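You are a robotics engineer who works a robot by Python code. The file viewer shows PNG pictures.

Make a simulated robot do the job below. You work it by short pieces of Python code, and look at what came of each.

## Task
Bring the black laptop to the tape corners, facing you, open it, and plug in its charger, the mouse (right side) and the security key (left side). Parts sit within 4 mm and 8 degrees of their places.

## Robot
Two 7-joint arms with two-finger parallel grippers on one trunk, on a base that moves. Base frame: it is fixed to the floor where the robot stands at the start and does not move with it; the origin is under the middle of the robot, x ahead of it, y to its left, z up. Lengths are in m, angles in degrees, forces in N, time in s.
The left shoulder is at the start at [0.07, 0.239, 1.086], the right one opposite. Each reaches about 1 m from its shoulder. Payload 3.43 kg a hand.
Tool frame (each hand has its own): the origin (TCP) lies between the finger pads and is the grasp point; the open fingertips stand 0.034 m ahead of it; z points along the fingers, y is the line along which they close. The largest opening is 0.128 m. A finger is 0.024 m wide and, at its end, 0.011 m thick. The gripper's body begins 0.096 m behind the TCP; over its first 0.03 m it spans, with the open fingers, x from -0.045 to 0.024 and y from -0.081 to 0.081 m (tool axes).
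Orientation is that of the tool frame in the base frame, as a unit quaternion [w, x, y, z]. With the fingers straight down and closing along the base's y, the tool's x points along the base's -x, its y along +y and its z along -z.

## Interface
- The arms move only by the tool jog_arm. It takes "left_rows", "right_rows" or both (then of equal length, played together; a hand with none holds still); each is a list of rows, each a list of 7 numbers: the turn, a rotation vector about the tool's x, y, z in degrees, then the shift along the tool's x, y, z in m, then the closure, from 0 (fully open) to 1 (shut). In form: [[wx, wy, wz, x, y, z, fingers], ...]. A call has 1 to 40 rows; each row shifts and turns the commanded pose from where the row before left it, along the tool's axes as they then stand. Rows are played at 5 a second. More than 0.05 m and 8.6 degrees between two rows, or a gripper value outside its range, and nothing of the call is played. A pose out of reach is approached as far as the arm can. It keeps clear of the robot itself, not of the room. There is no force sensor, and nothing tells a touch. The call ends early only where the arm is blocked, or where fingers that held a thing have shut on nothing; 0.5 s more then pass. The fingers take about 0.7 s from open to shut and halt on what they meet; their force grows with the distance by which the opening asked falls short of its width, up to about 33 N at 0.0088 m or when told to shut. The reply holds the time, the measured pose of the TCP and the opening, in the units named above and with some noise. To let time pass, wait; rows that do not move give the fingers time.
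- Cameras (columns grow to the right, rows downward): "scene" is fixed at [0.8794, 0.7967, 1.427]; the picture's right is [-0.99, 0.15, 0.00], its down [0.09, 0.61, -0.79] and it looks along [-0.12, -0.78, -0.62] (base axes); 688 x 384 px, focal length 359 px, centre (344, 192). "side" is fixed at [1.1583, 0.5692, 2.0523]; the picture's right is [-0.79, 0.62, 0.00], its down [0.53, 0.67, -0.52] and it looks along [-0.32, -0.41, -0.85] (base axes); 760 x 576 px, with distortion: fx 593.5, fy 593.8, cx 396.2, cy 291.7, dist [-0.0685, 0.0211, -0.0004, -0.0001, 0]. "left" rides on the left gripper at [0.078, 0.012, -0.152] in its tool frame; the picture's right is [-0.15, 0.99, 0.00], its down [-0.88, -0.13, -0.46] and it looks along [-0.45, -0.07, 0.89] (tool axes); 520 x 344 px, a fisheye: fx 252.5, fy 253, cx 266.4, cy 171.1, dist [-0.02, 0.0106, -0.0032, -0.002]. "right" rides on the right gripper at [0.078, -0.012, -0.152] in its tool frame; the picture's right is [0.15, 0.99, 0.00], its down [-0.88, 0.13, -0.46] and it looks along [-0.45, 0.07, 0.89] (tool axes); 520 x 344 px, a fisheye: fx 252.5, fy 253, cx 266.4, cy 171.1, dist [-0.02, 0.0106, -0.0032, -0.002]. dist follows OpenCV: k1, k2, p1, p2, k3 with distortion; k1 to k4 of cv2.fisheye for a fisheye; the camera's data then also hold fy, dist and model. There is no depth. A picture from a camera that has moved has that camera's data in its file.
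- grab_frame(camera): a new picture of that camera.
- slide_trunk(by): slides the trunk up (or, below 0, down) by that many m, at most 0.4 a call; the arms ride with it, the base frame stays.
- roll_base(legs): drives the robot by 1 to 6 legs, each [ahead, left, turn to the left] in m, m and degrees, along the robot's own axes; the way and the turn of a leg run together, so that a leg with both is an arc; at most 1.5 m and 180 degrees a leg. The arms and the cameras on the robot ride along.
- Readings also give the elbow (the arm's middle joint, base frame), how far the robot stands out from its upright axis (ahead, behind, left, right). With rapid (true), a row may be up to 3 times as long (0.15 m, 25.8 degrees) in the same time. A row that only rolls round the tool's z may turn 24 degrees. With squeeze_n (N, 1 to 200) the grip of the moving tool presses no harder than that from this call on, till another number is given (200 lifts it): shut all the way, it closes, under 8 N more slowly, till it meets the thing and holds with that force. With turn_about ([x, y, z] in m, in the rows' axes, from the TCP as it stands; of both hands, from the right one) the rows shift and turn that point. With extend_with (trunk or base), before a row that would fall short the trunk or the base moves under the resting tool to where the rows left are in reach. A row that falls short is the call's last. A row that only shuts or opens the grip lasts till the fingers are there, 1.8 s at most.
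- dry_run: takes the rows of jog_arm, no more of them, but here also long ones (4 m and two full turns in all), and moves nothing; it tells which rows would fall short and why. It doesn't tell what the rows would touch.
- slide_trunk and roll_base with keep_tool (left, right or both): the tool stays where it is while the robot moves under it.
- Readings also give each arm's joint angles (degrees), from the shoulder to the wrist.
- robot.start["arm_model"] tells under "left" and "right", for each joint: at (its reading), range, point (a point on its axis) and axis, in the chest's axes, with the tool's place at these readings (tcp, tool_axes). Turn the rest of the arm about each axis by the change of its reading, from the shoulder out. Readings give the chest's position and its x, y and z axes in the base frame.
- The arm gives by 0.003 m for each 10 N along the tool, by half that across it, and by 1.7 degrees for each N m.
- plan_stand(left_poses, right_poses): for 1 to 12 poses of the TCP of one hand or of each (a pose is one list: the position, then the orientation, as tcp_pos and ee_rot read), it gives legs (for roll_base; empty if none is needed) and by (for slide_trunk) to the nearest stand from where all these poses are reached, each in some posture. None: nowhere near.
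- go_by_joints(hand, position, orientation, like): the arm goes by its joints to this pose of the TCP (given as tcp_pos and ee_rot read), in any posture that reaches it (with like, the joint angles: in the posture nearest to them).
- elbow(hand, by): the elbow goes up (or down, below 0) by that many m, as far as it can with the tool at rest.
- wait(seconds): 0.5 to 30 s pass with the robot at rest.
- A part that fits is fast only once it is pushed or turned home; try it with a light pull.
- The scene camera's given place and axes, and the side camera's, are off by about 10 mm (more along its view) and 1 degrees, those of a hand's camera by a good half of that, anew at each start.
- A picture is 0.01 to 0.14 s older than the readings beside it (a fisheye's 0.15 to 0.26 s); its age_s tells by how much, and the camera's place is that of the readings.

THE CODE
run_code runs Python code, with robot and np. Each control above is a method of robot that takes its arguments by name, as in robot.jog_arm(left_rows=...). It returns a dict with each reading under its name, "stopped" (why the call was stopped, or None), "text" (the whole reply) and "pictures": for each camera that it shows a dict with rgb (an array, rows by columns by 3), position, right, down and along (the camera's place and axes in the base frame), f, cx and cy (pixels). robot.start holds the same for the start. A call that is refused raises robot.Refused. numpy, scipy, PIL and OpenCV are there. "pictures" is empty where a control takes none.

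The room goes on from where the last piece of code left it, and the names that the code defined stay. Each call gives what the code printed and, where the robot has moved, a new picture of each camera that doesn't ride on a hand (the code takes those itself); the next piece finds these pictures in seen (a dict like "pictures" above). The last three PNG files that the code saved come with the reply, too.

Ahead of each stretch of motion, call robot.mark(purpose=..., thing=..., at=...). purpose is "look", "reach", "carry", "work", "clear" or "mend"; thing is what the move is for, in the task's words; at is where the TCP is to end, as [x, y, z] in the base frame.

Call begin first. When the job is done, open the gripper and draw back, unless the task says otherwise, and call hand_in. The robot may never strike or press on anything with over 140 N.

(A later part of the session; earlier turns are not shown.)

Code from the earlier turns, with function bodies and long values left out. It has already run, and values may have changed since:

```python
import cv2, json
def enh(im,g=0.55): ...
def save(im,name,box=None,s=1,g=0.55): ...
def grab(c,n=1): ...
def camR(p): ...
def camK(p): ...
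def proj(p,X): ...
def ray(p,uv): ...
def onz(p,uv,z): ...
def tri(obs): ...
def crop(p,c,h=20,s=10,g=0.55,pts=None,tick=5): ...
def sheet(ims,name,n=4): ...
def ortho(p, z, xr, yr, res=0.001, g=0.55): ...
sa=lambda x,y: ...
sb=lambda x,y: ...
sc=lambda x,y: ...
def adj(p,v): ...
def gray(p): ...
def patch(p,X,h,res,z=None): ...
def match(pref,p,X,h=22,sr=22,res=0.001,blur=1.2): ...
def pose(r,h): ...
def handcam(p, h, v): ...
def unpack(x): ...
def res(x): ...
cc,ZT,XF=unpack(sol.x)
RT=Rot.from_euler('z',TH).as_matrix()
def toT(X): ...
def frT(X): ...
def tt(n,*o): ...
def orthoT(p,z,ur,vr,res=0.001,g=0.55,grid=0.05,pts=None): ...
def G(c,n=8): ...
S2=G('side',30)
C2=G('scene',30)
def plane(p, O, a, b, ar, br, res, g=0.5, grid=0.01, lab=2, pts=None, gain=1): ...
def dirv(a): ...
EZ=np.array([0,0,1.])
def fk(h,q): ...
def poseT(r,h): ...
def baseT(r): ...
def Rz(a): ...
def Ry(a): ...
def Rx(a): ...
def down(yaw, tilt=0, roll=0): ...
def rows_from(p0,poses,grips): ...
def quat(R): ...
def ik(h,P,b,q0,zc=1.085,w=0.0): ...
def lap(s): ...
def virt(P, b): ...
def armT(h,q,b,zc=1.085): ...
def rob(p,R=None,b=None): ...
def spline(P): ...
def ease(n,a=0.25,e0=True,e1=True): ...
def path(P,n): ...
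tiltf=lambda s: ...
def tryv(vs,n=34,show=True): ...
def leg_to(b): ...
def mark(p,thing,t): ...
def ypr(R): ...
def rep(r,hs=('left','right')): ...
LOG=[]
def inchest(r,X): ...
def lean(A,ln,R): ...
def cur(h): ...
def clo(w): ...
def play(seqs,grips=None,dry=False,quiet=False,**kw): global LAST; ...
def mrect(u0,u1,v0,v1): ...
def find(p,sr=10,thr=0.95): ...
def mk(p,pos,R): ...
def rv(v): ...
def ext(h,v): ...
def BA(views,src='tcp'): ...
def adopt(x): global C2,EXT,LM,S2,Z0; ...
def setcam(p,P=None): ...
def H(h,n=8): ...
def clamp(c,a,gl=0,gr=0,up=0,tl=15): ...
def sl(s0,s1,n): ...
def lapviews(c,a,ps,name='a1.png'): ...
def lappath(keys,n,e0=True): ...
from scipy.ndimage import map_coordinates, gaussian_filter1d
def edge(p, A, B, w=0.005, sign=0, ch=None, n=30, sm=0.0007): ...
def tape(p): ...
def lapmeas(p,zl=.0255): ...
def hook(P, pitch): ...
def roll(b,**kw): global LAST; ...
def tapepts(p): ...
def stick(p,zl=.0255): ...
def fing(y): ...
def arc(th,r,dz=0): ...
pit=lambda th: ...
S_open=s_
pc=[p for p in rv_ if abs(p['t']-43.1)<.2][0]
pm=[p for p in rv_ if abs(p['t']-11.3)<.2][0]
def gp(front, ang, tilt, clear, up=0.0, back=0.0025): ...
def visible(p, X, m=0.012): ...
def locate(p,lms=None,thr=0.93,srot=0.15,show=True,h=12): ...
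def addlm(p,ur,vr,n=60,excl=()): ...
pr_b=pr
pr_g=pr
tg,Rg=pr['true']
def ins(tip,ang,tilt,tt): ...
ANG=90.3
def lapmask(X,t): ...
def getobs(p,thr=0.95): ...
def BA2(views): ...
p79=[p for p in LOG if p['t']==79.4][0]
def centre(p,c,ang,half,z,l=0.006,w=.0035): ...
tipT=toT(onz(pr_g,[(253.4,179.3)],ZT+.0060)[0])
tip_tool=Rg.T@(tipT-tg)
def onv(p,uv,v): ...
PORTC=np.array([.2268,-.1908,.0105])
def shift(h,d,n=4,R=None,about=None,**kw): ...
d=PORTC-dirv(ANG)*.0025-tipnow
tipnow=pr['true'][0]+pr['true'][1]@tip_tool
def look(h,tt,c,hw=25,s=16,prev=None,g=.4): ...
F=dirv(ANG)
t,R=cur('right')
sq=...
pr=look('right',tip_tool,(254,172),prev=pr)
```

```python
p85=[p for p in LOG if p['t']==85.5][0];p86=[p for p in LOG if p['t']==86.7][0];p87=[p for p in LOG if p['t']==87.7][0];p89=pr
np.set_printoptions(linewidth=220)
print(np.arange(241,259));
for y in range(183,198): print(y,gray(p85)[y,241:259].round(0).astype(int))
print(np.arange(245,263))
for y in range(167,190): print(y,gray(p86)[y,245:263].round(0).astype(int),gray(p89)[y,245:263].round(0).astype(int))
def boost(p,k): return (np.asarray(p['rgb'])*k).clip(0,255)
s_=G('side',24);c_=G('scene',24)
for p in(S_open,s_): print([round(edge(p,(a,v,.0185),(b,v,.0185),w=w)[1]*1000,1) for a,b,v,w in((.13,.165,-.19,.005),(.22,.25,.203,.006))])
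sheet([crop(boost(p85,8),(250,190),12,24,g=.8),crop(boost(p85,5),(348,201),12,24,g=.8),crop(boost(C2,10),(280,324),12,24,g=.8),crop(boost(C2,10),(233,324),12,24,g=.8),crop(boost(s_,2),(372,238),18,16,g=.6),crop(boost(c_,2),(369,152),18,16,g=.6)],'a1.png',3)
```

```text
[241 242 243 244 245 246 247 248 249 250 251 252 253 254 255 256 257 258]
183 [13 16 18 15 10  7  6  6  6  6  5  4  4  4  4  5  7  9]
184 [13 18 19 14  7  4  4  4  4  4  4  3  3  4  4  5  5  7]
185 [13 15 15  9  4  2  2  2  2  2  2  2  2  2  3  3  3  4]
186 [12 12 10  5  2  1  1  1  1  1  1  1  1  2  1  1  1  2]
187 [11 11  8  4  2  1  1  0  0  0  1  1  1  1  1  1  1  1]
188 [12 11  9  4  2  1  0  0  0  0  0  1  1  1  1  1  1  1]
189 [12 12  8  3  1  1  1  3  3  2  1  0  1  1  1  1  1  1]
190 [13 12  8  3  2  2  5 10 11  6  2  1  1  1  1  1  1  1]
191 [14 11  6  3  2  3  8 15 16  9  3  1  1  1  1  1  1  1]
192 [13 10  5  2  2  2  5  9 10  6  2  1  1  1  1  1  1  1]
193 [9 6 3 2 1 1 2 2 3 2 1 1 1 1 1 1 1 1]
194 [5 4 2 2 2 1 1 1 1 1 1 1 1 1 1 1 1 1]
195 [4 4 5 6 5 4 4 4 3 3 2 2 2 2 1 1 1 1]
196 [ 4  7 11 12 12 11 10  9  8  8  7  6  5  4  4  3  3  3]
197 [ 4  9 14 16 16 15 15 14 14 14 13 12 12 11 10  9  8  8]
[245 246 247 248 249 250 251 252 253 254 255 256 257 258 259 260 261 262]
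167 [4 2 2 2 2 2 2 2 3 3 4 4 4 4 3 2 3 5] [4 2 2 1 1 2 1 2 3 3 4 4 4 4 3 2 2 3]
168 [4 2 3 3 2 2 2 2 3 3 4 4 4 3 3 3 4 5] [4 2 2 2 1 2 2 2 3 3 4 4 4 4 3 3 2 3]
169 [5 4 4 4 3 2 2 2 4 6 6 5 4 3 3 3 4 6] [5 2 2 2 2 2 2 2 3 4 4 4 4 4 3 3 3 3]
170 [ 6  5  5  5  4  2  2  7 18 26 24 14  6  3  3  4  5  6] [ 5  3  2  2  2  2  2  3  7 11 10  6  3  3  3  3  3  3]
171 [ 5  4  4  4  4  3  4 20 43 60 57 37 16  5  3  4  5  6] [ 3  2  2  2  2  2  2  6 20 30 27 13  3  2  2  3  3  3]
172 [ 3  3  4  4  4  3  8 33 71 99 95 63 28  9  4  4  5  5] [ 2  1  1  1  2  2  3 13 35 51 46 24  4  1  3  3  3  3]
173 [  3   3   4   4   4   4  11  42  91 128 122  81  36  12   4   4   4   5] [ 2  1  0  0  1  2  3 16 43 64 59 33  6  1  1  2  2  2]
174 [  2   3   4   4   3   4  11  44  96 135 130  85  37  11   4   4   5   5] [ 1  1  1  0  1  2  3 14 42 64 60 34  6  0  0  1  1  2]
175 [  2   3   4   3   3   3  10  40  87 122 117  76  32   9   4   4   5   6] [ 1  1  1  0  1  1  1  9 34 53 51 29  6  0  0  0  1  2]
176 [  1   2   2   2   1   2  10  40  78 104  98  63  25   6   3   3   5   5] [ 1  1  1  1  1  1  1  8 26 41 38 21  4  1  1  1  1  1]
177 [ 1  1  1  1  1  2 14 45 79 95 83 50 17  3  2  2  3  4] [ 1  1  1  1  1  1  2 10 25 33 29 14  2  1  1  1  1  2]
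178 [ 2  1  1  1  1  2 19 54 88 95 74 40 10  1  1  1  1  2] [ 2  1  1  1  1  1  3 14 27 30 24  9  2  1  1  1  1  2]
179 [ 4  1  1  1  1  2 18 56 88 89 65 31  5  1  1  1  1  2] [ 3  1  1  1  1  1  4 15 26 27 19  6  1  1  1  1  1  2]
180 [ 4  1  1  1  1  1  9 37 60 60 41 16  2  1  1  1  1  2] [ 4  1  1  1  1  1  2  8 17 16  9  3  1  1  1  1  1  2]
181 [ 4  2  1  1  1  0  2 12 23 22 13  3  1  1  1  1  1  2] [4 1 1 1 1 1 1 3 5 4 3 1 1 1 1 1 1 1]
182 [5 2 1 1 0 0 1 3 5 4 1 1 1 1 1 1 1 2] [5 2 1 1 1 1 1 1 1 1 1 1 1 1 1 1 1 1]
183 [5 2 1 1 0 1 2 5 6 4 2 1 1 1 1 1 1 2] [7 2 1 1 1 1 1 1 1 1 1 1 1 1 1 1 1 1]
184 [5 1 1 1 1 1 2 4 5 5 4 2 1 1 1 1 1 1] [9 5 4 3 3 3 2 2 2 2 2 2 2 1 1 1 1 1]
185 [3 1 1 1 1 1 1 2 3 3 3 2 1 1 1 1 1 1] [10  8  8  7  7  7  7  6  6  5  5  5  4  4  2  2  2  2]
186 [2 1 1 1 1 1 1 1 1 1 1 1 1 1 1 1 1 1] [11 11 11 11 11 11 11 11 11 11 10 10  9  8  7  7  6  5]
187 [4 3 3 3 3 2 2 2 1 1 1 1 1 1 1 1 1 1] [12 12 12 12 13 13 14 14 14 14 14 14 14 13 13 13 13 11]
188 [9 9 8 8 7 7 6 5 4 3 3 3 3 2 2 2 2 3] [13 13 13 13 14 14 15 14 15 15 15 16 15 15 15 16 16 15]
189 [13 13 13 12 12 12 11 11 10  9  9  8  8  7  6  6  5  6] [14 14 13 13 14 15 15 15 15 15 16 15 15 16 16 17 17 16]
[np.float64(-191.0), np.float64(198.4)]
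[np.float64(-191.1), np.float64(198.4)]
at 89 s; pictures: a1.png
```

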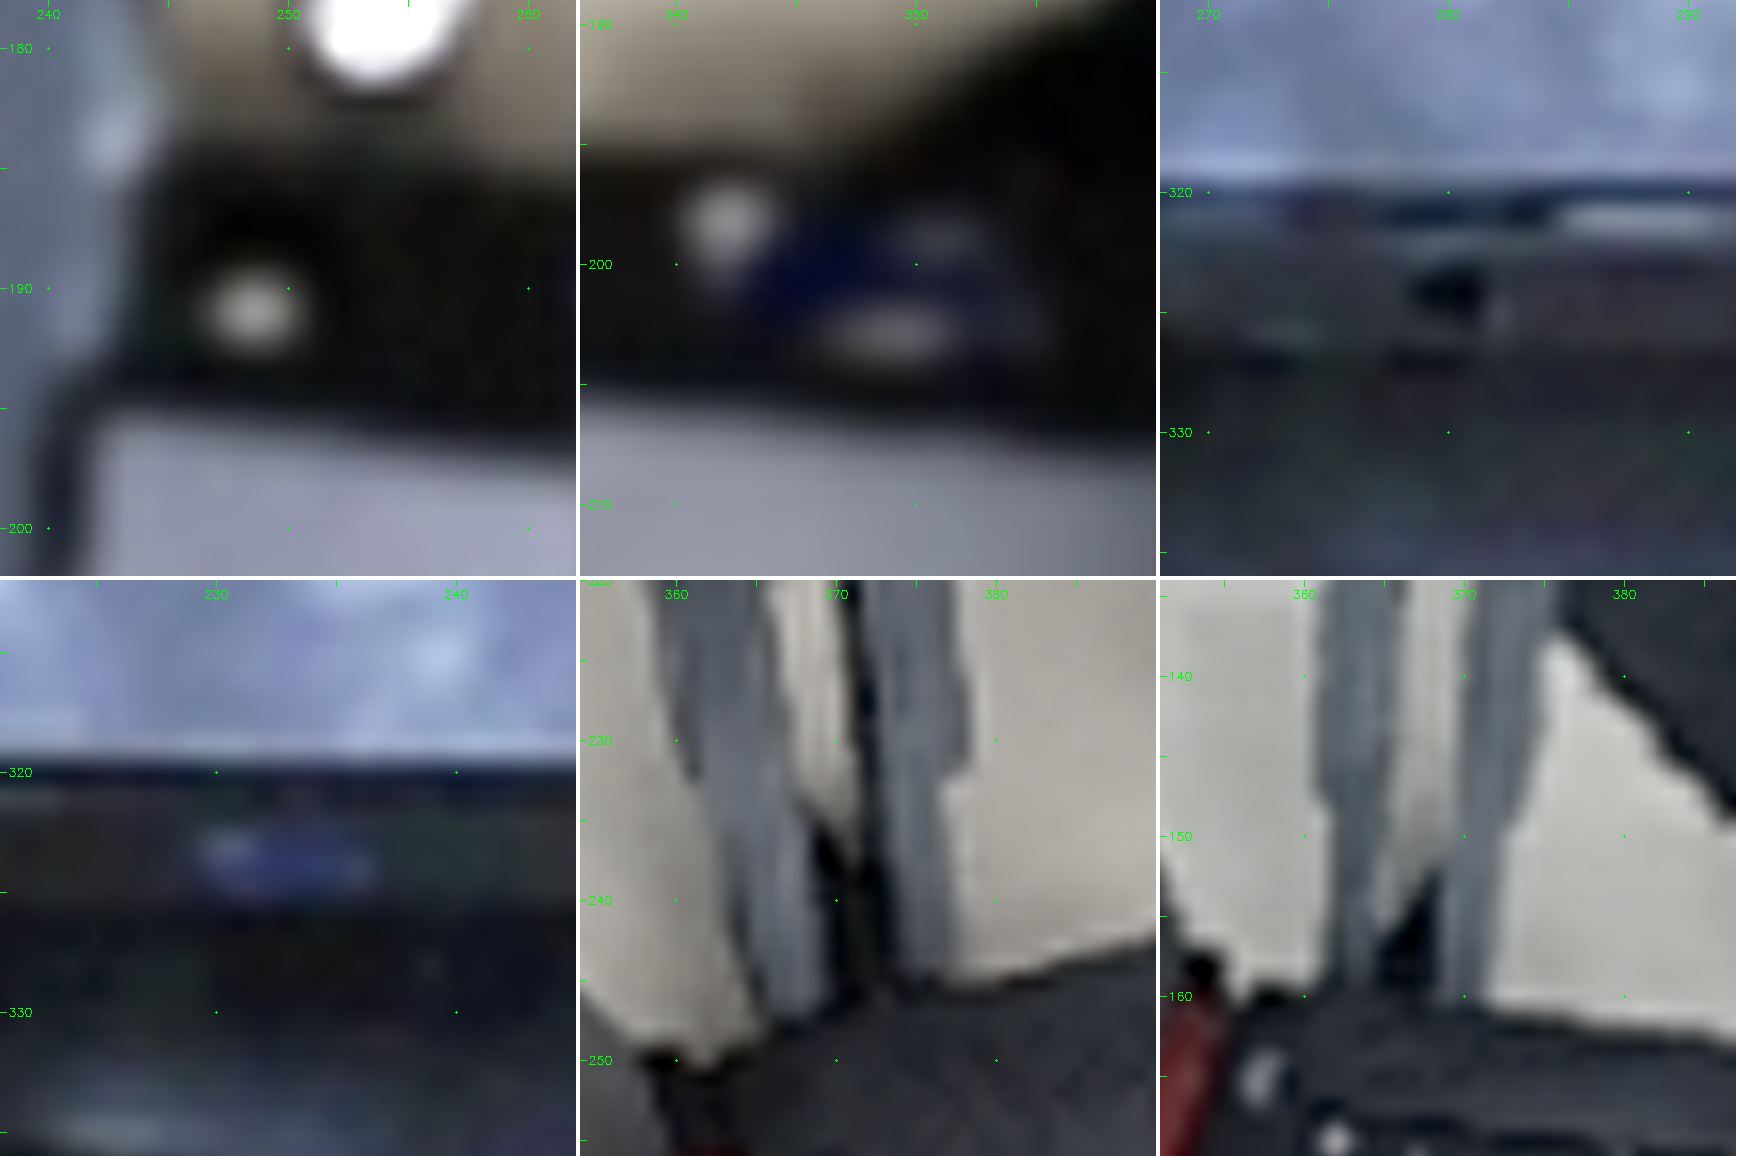

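```python
for y in range(183,197): print(y,gray(p85)[y,243:260].round(1))
def wall(p,uc,zr=(0,.022),hw=.012,lo=0,hi=3,v=-.1908,res=.00005):
    us=np.arange(uc-hw,uc+hw,res);zs=np.arange(zr[1],zr[0],-res);Z,U=np.meshgrid(zs,us,indexing='ij')
    uv=proj(p,frT(np.c_[U.ravel(),np.full(U.size,v),Z.ravel()]))
    im=map_coordinates(gray(p),[uv[:,1],uv[:,0]],order=3).reshape(U.shape)
    o=cv2.cvtColor((255*((im-lo)/(hi-lo)).clip(0,1)).astype(np.uint8),cv2.COLOR_GRAY2RGB)
    for u in np.arange(np.ceil(us[0]/.002),us[-1]/.002)*.002:
        x=int(round((u-us[0])/res));cv2.putText(o,f'{u*1000:.0f}',(x-12,10),0,.38,(255,0,0),1)
        for z in np.arange(np.ceil(zs[-1]/.002),zs[0]/.002)*.002:
            y=int(round((zs[0]-z)/res));cv2.circle(o,(x,y),1,(0,255,0),-1);cv2.putText(o,f'{z*1000:.0f}',(0,y+4),0,.38,(255,0,0),1)
    return o
sheet([wall(p85,.226,hi=2.5),wall(p85,.226,hi=17),wall(p86,.226,hi=6),wall(p79,.226,hi=7),wall(pr_b,.226,hi=7),wall(pr_g,.226,hi=7),wall(p87,.226,hi=70),wall(p89,.226,hi=32)],'a1.png',4)
```

```text
183 [18.  15.2 10.3  7.3  6.2  6.5  6.3  6.2  5.3  4.5  4.   4.1  4.5  5.4  7.2  8.7  9.7]
184 [18.8 13.7  7.4  4.4  3.6  3.6  3.9  4.1  3.6  3.1  2.9  3.8  4.3  4.6  5.4  7.   8.5]
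185 [15.2  9.2  4.2  2.3  1.8  1.6  2.1  2.2  2.1  1.9  2.1  2.3  2.5  2.6  3.1  3.9  5.3]
186 [10.   5.2  2.2  1.1  0.9  1.   0.9  1.2  1.2  1.1  1.5  1.7  1.4  1.1  1.1  1.6  2.3]
187 [8.5 4.2 1.9 1.3 0.5 0.2 0.4 0.4 0.6 0.9 1.4 1.2 1.1 0.8 0.9 1.1 1.3]
188 [8.6 3.7 1.7 0.9 0.3 0.4 0.5 0.3 0.3 0.6 0.9 1.2 0.8 0.9 1.  1.  0.8]
189 [8.3 3.4 1.3 0.8 1.3 2.5 2.9 1.7 0.6 0.5 1.  1.  1.1 0.9 1.  0.9 0.7]
190 [ 7.7  3.1  1.6  1.8  4.6  9.8 10.7  6.2  1.7  0.5  0.8  1.   1.1  0.9  1.   1.   0.9]
191 [ 6.3  2.7  1.9  2.9  7.8 14.8 15.9  9.3  2.6  0.7  0.9  1.2  1.2  1.   1.1  0.9  0.8]
192 [4.8 2.4 1.8 2.1 4.9 9.2 9.5 5.7 2.  0.8 0.8 1.  0.9 1.1 1.1 0.9 1. ]
193 [2.9 1.6 1.3 0.9 1.5 2.3 2.6 1.8 1.2 0.8 1.  1.1 1.1 0.9 0.9 1.  1. ]
194 [2.3 1.9 1.7 1.3 1.3 1.3 1.1 1.3 0.9 1.  1.  1.  1.1 1.  1.  1.2 0.9]
195 [5.2 5.5 4.6 4.3 3.8 3.6 3.  2.7 2.4 2.4 1.9 1.7 1.4 0.9 1.2 1.  0.9]
196 [11.1 12.3 11.7 10.8 10.   9.3  8.5  7.9  7.3  6.5  5.1  4.2  3.7  3.2  2.8  2.7  2.3]
at 89 s; pictures: a1.png
```

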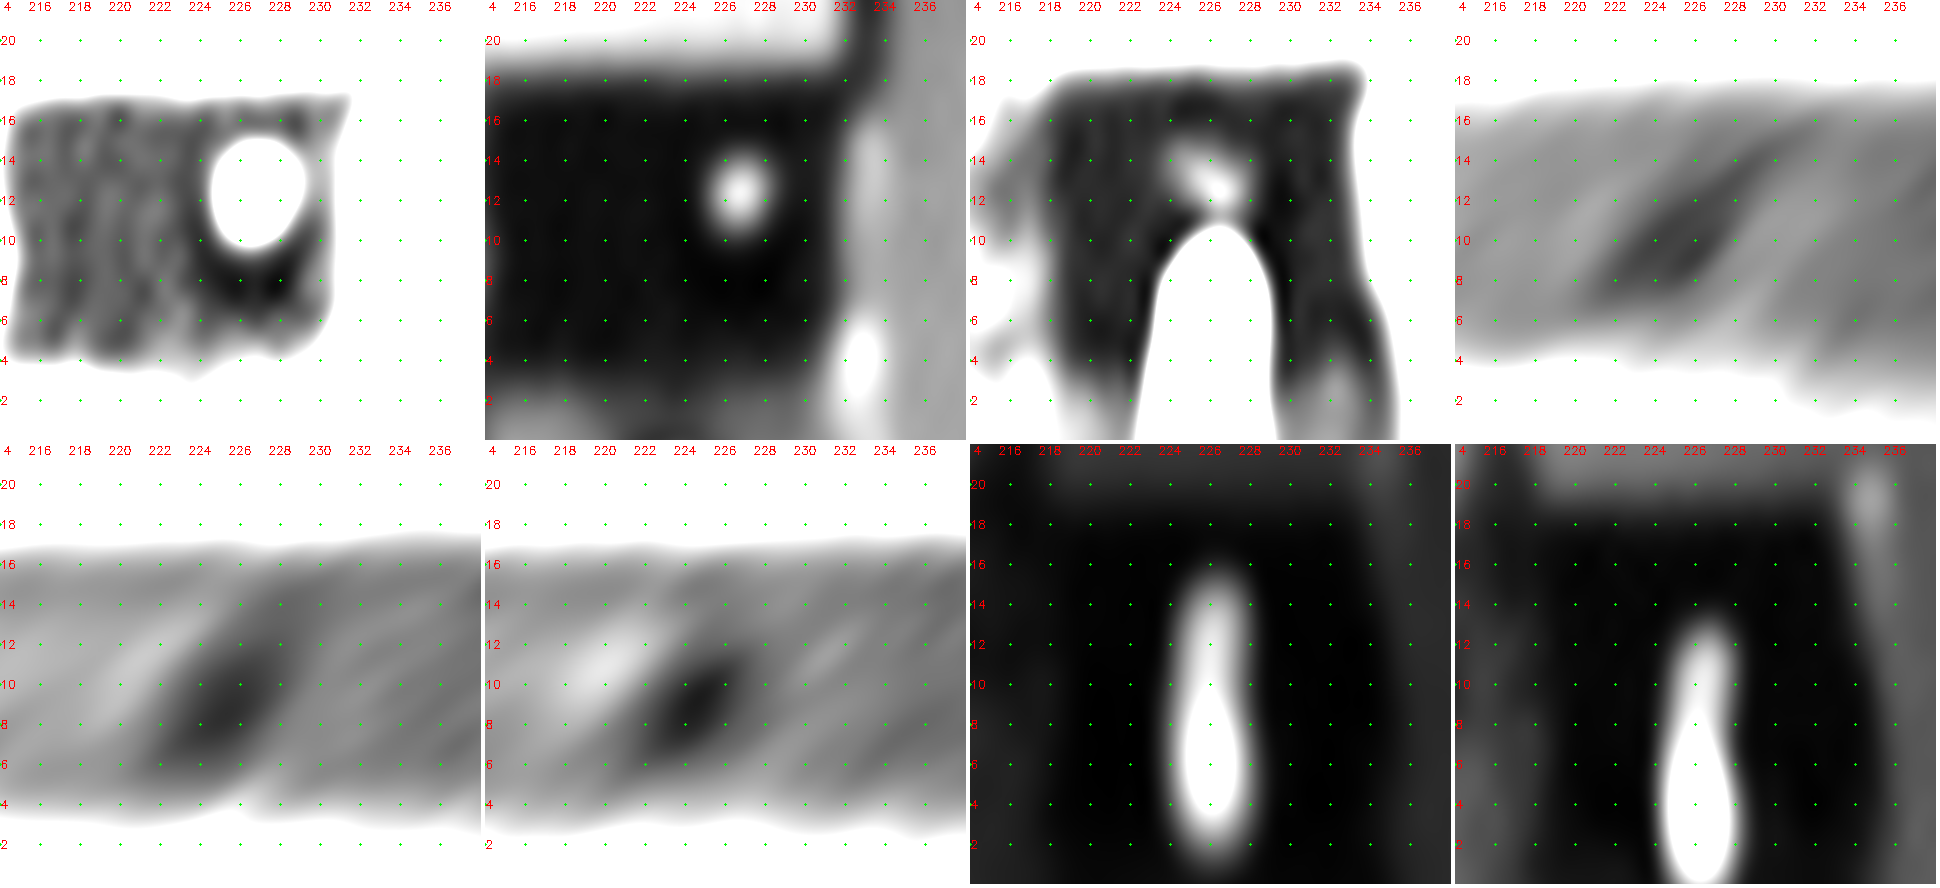

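```python
t,R=cur('right')
mark('mend','charger plug',t-EZ*.0009)
sq=[(t+F*a+EZ*b,R) for a,b in((-.0025,0),(-.0045,-.0002),(-.0048,-.0008),(-.004,-.0009),(-.0028,-.0009),(-.0015,-.0009),(-.0005,-.0009))]
play({'right':sq});pr=look('right',tip_tool,(254,172),prev=pr)
```

```text
t 90.9 stopped None base [-0.3015 -0.3601  0.05  ] chest z 1.0848
right [ 0.225  -0.2199  0.0381] [-89.86   9.71  -0.07] open 0.0133 [81.3, 4.3, -88.9, 94.6, 81.4, -81.3, 0.1] elbow [ 0.19 -0.6   0.27]
   err mm [-2.9 -3.1  0. ] deg [-0.29  0.07 -0.14]
{"right joints allow a turn about the tool's z of": [180.0, -170.0]}
loc right 90.9 36 d mm [ 2.46 -1.63  0.38] deg [ 0.07  0.37 -0.05] sd [0.2  0.12 0.23] med 0.55
tip [ 0.2268 -0.188   0.0075] [-89.97   9.77  -0.45]
at 91 s; pictures: scene, side, a1.png
```

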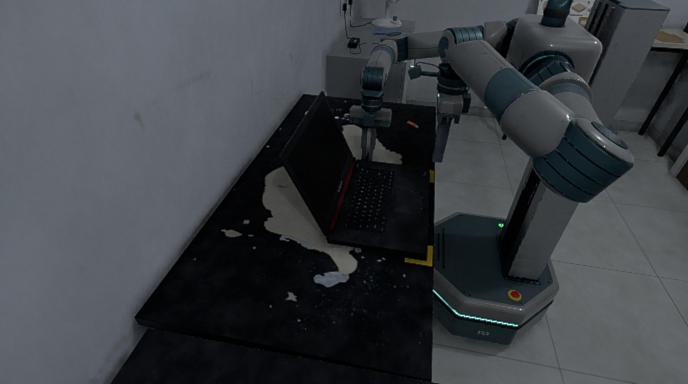

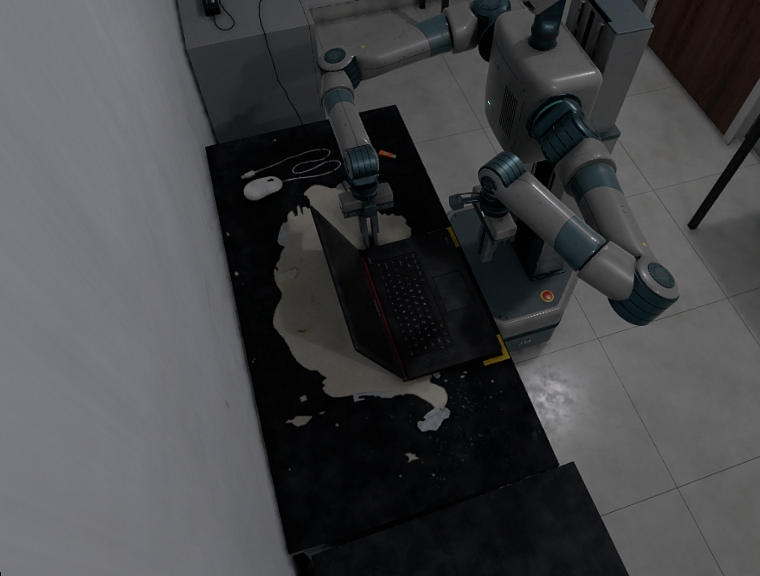

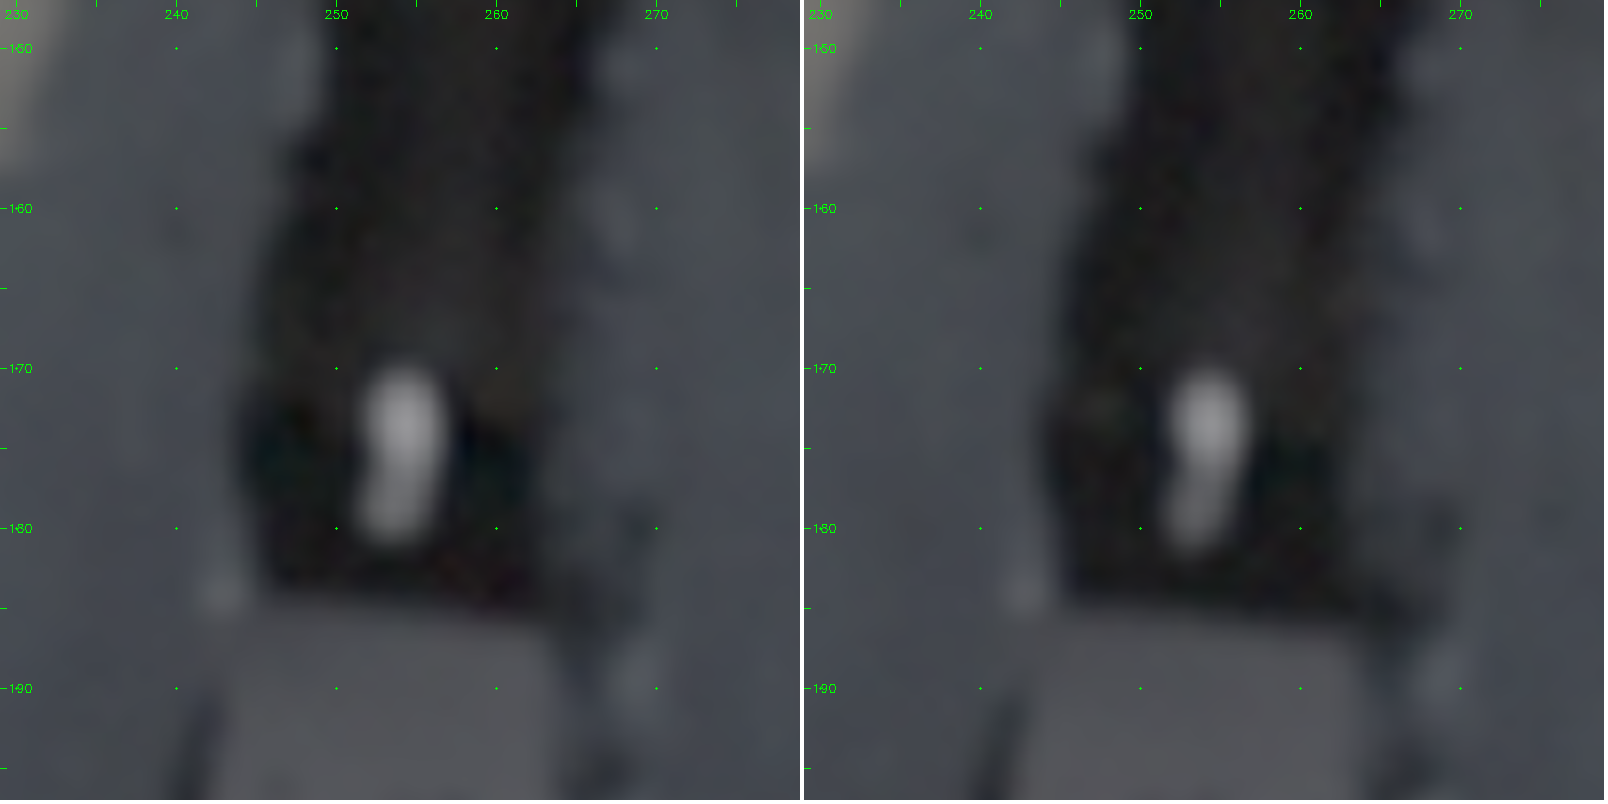

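```python
mark('work','charger plug',cur('right')[0]+F*.002)
p90=pr
shift('right',F*.002,3);pr=look('right',tip_tool,(256,152),hw=(22,40),s=10,prev=pr_b)
def lapchk():
    p=G('side',16);print('laptop',[round(edge(p,(a,v,.0185),(b,v,.0185),w=w)[1]*1000,1) for a,b,v,w in((.13,.165,-.19,.005),(.22,.25,.203,.006))],'was -191.0 198.4');return p
s_=lapchk()
```

```text
t 91.7 stopped None base [-0.3015 -0.3601  0.05  ] chest z 1.084
right [ 0.225  -0.2197  0.0383] [-90.03   9.42  -0.29] open 0.0133 [81.4, 4.1, -89.0, 94.4, 81.5, -81.6, 0.1] elbow [ 0.19 -0.6   0.28]
   err mm [-2.9 -4.9  0.2] deg [-0.58  0.28 -0.29]
{"right joints allow a turn about the tool's z of": [180.0, -170.0]}
loc right 91.7 39 d mm [ 2.26 -1.54  0.18] deg [0.03 0.15 0.06] sd [0.18 0.12 0.2 ] med 0.51
tip [ 0.2267 -0.1878  0.0073] [-90.     9.46  -0.44]
laptop [np.float64(-191.1), np.float64(198.4)] was -191.0 198.4
at 92 s; pictures: scene, side, a1.png
```

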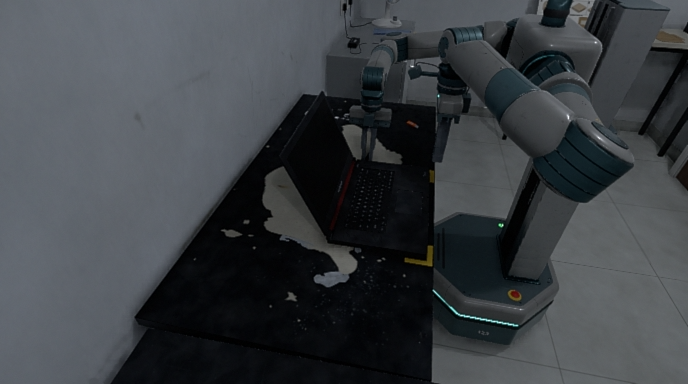

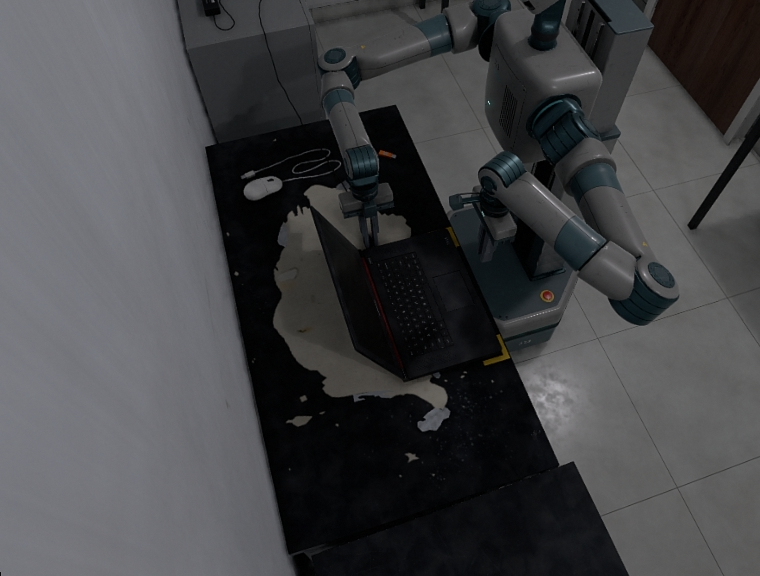

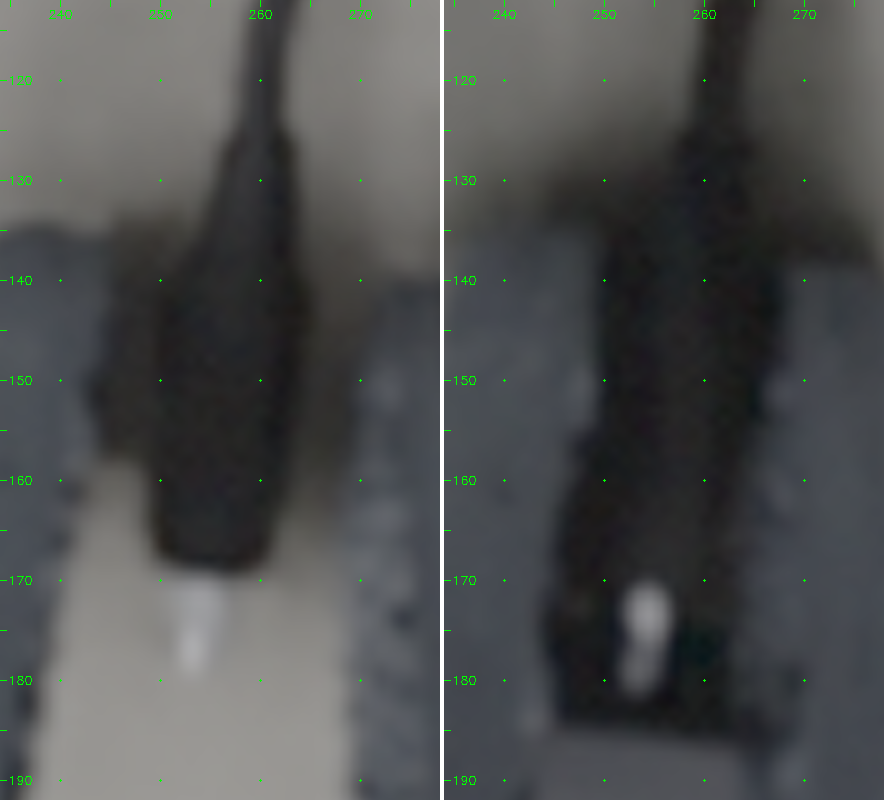

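```python
def strip(p,z,lo=None,hi=None):
    a=np.arange(-.045,.02,.00005);b=np.arange(.008,-.008,-.00005);B,A=np.meshgrid(b,a,indexing='ij')
    X=np.array([.3025,-.3213,z])+A.reshape(-1,1)*dirv(193)+B.reshape(-1,1)*dirv(283)
    uv=proj(p,frT(X));im=map_coordinates(gray(p),[uv[:,1],uv[:,0]],order=3).reshape(A.shape)
    o=cv2.cvtColor((255*((im-im.min())/(im.max()-im.min()))).astype(np.uint8),cv2.COLOR_GRAY2RGB)
    for x in range(0,len(a),100):
        cv2.putText(o,f'{a[x]*1000:.0f}',(x-8,10),0,.4,(255,0,0),1)
        for y in range(0,len(b),40): cv2.circle(o,(x,y),2 if y==160 else 1,(0,255,0),-1)
    d=toT(p['position'])-[.3025,-.3213,z];cv2.putText(o,f'along {d@dirv(193)/d[2]:.2f} across {d@dirv(283)/d[2]:.2f}',(10,300),0,.6,(255,0,0),1)
    return o
sheet([strip(p,.0064) for p in(pm,pc,p79,pr_b,S2)],'a1.png',1)
```

```text
at 92 s; pictures: a1.png
```

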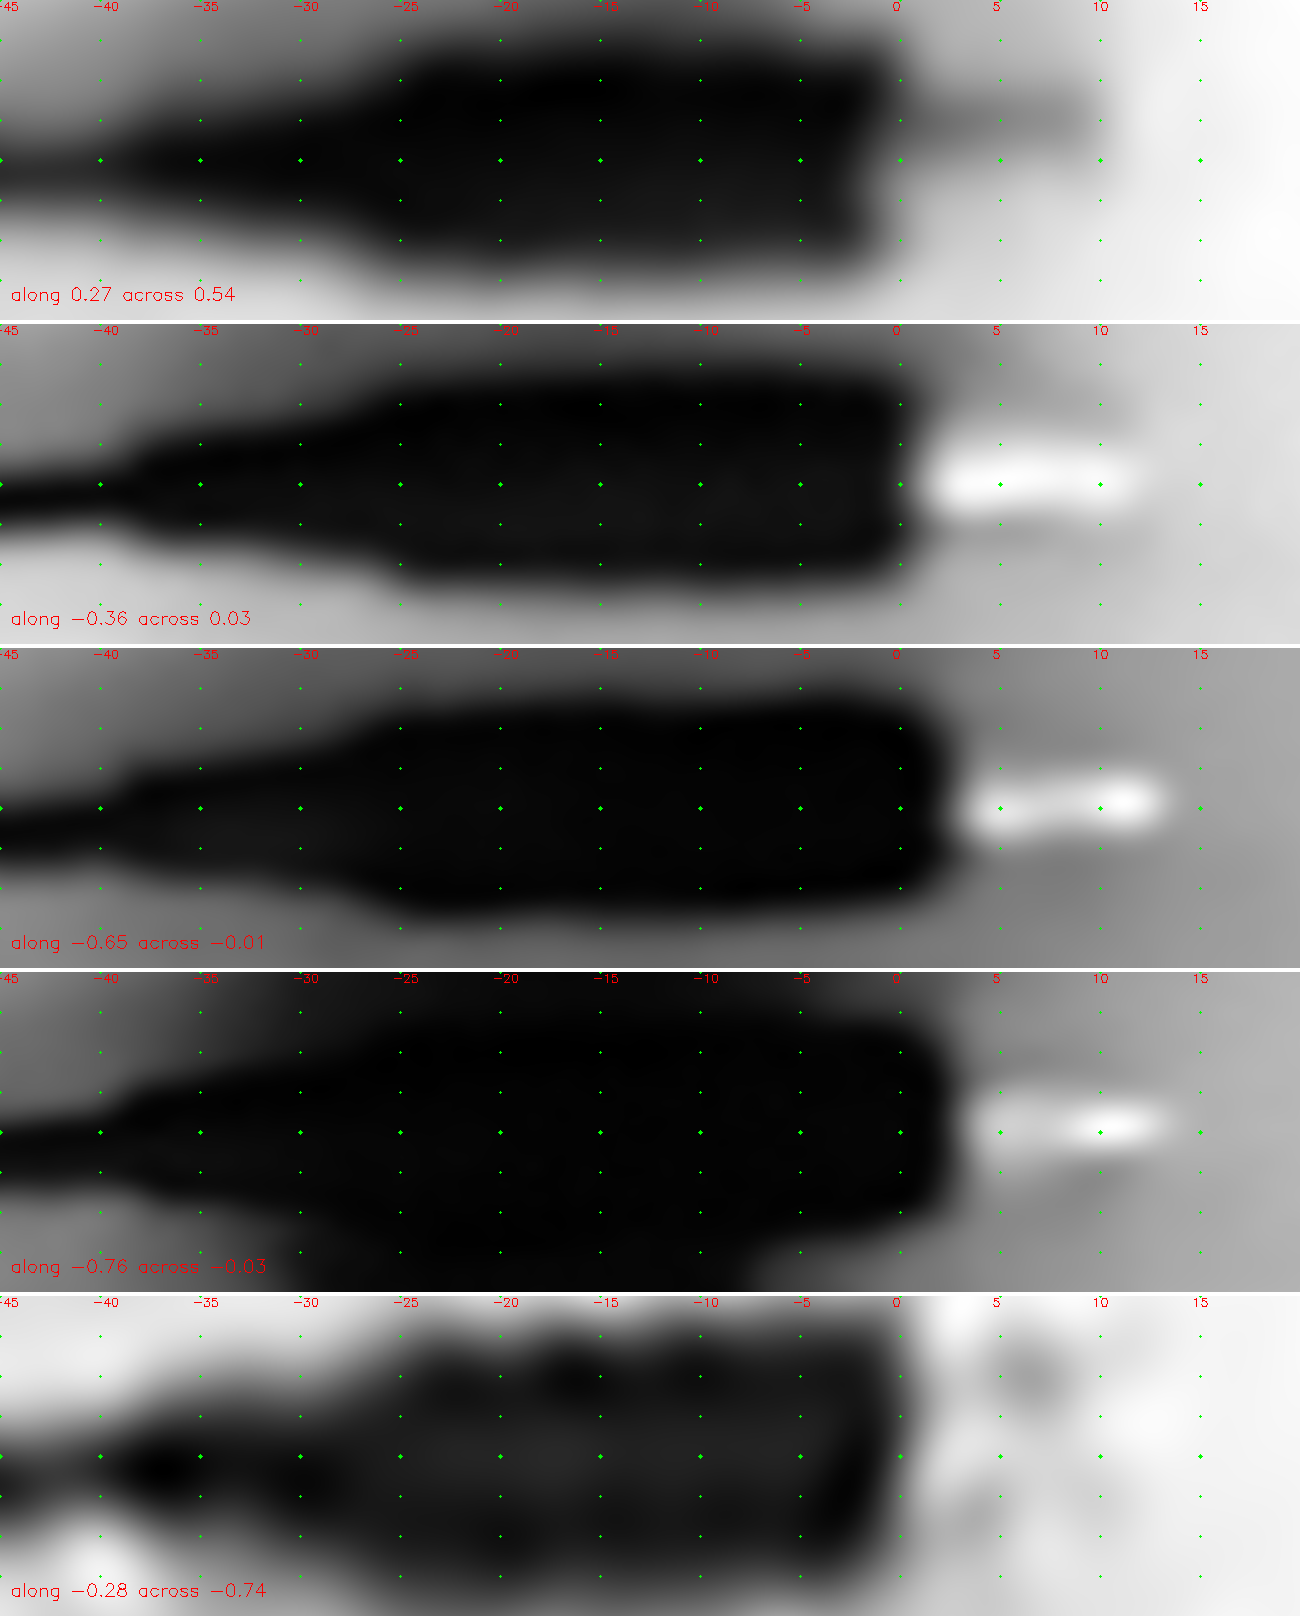

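```python
t,R=cur('right')
mark('mend','charger plug',t-F*.004+EZ*.002)
sq=[(t+F*a+EZ*b,R) for a,b in((-.0025,0),(-.0044,0),(-.0046,.0005),(-.0046,.001),(-.0045,.0015),(-.0042,.0019),(-.0035,.0019))]
play({'right':sq});pr=look('right',tip_tool,(254,172),prev=pr)
```

```text
t 93.5 stopped None base [-0.3015 -0.36    0.05  ] chest z 1.084
right [ 0.225  -0.2199  0.0381] [-89.96   9.62  -0.15] open 0.0133 [81.3, 4.4, -88.9, 94.8, 81.2, -81.4, 0.2] elbow [ 0.19 -0.6   0.27]
   err mm [-2.9 -1.6 -1.9] deg [-0.38  0.14 -0.23]
{"right joints allow a turn about the tool's z of": [180.0, -170.0]}
loc right 93.5 37 d mm [ 2.27 -1.51  0.3 ] deg [ 0.06  0.16 -0.02] sd [0.19 0.12 0.22] med 0.45
tip [ 0.2268 -0.1879  0.0074] [-90.01   9.68  -0.32]
at 93 s; pictures: scene, side, a1.png
```

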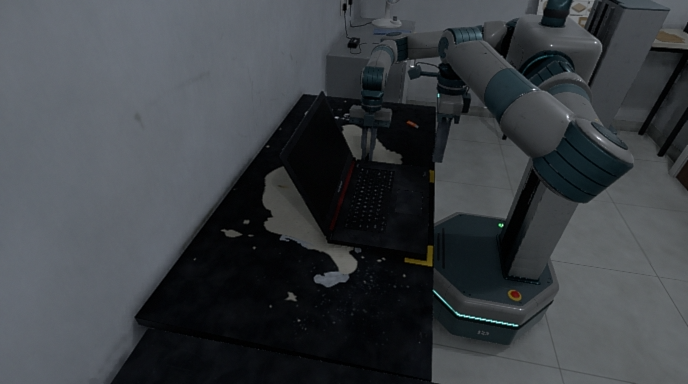

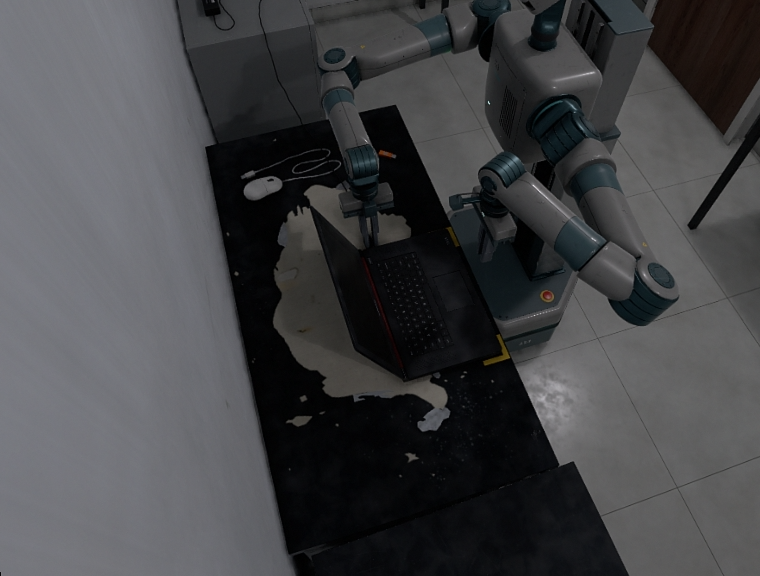

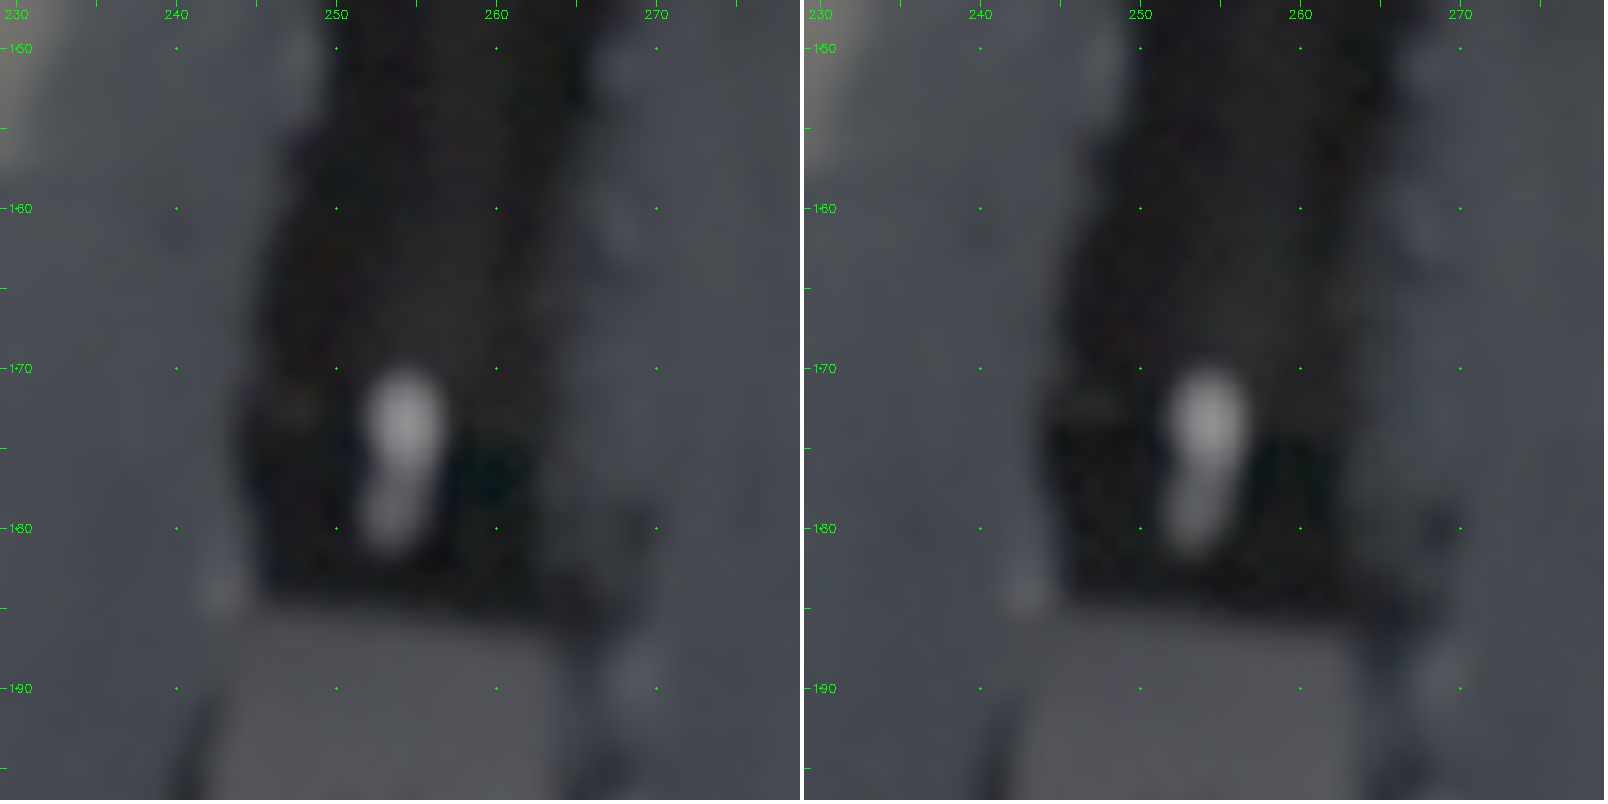

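```python
p93=pr
mark('mend','charger plug',cur('right')[0]-F*.0035)
shift('right',-F*.0035,3);pr=look('right',tip_tool,(254,172),prev=pr)
sheet([wall(p86,.226,hi=6),wall(pr,.226,hi=6),wall(pr,.226,hi=40),wall(p93,.226,hi=4)],'b1.png',4)
```

```text
t 94.4 stopped None base [-0.3016 -0.3599  0.05  ] chest z 1.0837
right [ 0.226  -0.2203  0.0402] [-89.79  10.28  -0.09] open 0.0133 [81.2, 5.0, -88.7, 95.3, 81.2, -81.0, 0.1] elbow [ 0.19 -0.6   0.27]
   err mm [-2.   1.5  0.2] deg [ 0.28  0.09 -0.08]
{"right joints allow a turn about the tool's z of": [180.0, -170.0]}
loc right 94.4 37 d mm [ 1.31 -1.7  -0.67] deg [ 0.05  0.21 -0.13] sd [0.18 0.12 0.2 ] med 0.45
tip [ 0.2268 -0.1881  0.0089] [-89.96  10.34  -0.3 ]
at 94 s; pictures: scene, side, a1.png, b1.png
```

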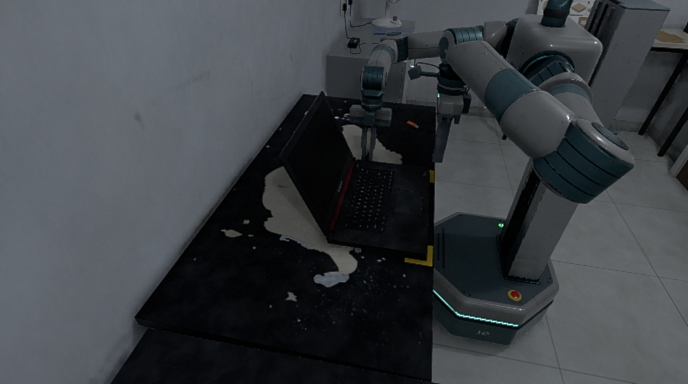

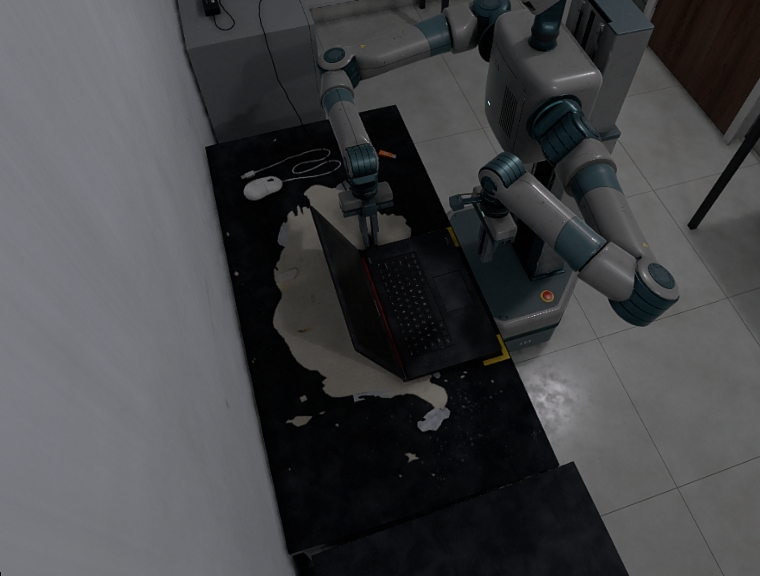

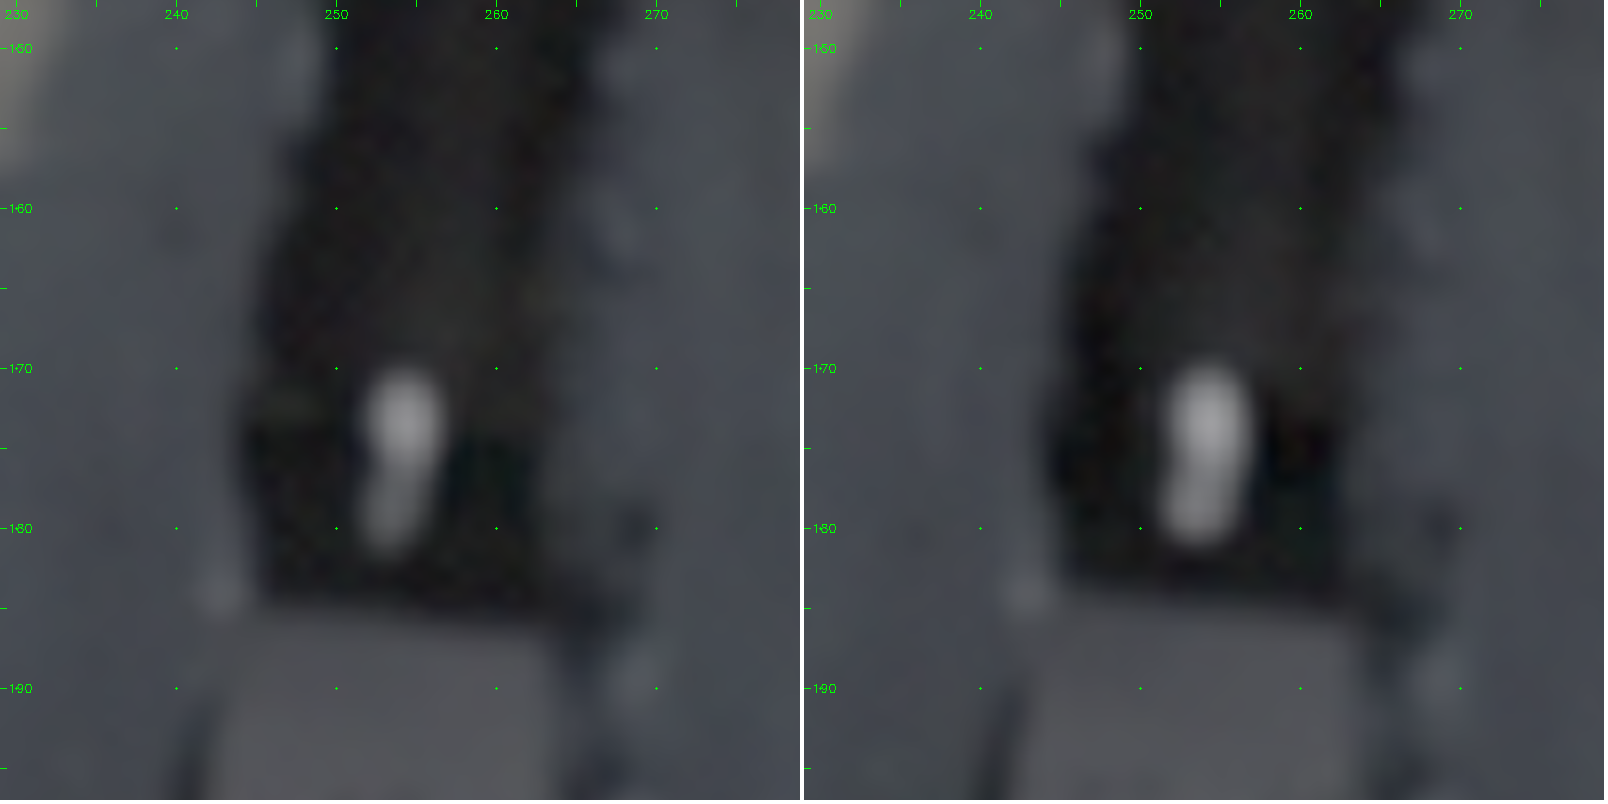

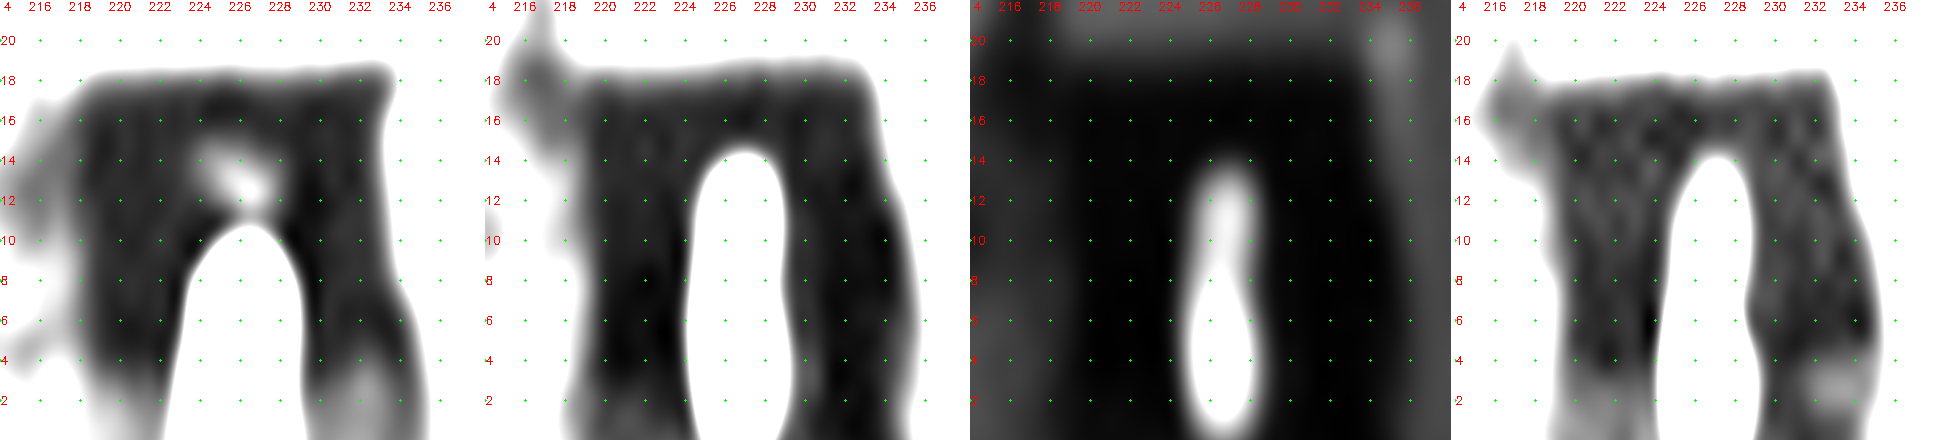

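```python
mark('work','charger plug',cur('right')[0]+F*.005)
shift('right',F*.005,4);pr=look('right',tip_tool,(254,172),prev=pr)
```

```text
t 95.4 stopped None base [-0.3015 -0.3601  0.05  ] chest z 1.0842
right [ 0.2259 -0.2194  0.0393] [-89.95   9.71  -0.08] open 0.0133 [81.3, 4.3, -88.8, 94.7, 81.3, -81.5, 0.1] elbow [ 0.2  -0.6   0.27]
   err mm [-2.1 -2.6 -0.7] deg [-0.29  0.08 -0.24]
{"right joints allow a turn about the tool's z of": [180.0, -170.0]}
loc right 95.4 38 d mm [ 1.5  -2.11  0.11] deg [ 0.14  0.22 -0.06] sd [0.22 0.15 0.24] med 0.55
tip [ 0.2269 -0.1879  0.0085] [-90.05   9.85  -0.31]
at 95 s; pictures: scene, side, a1.png
```

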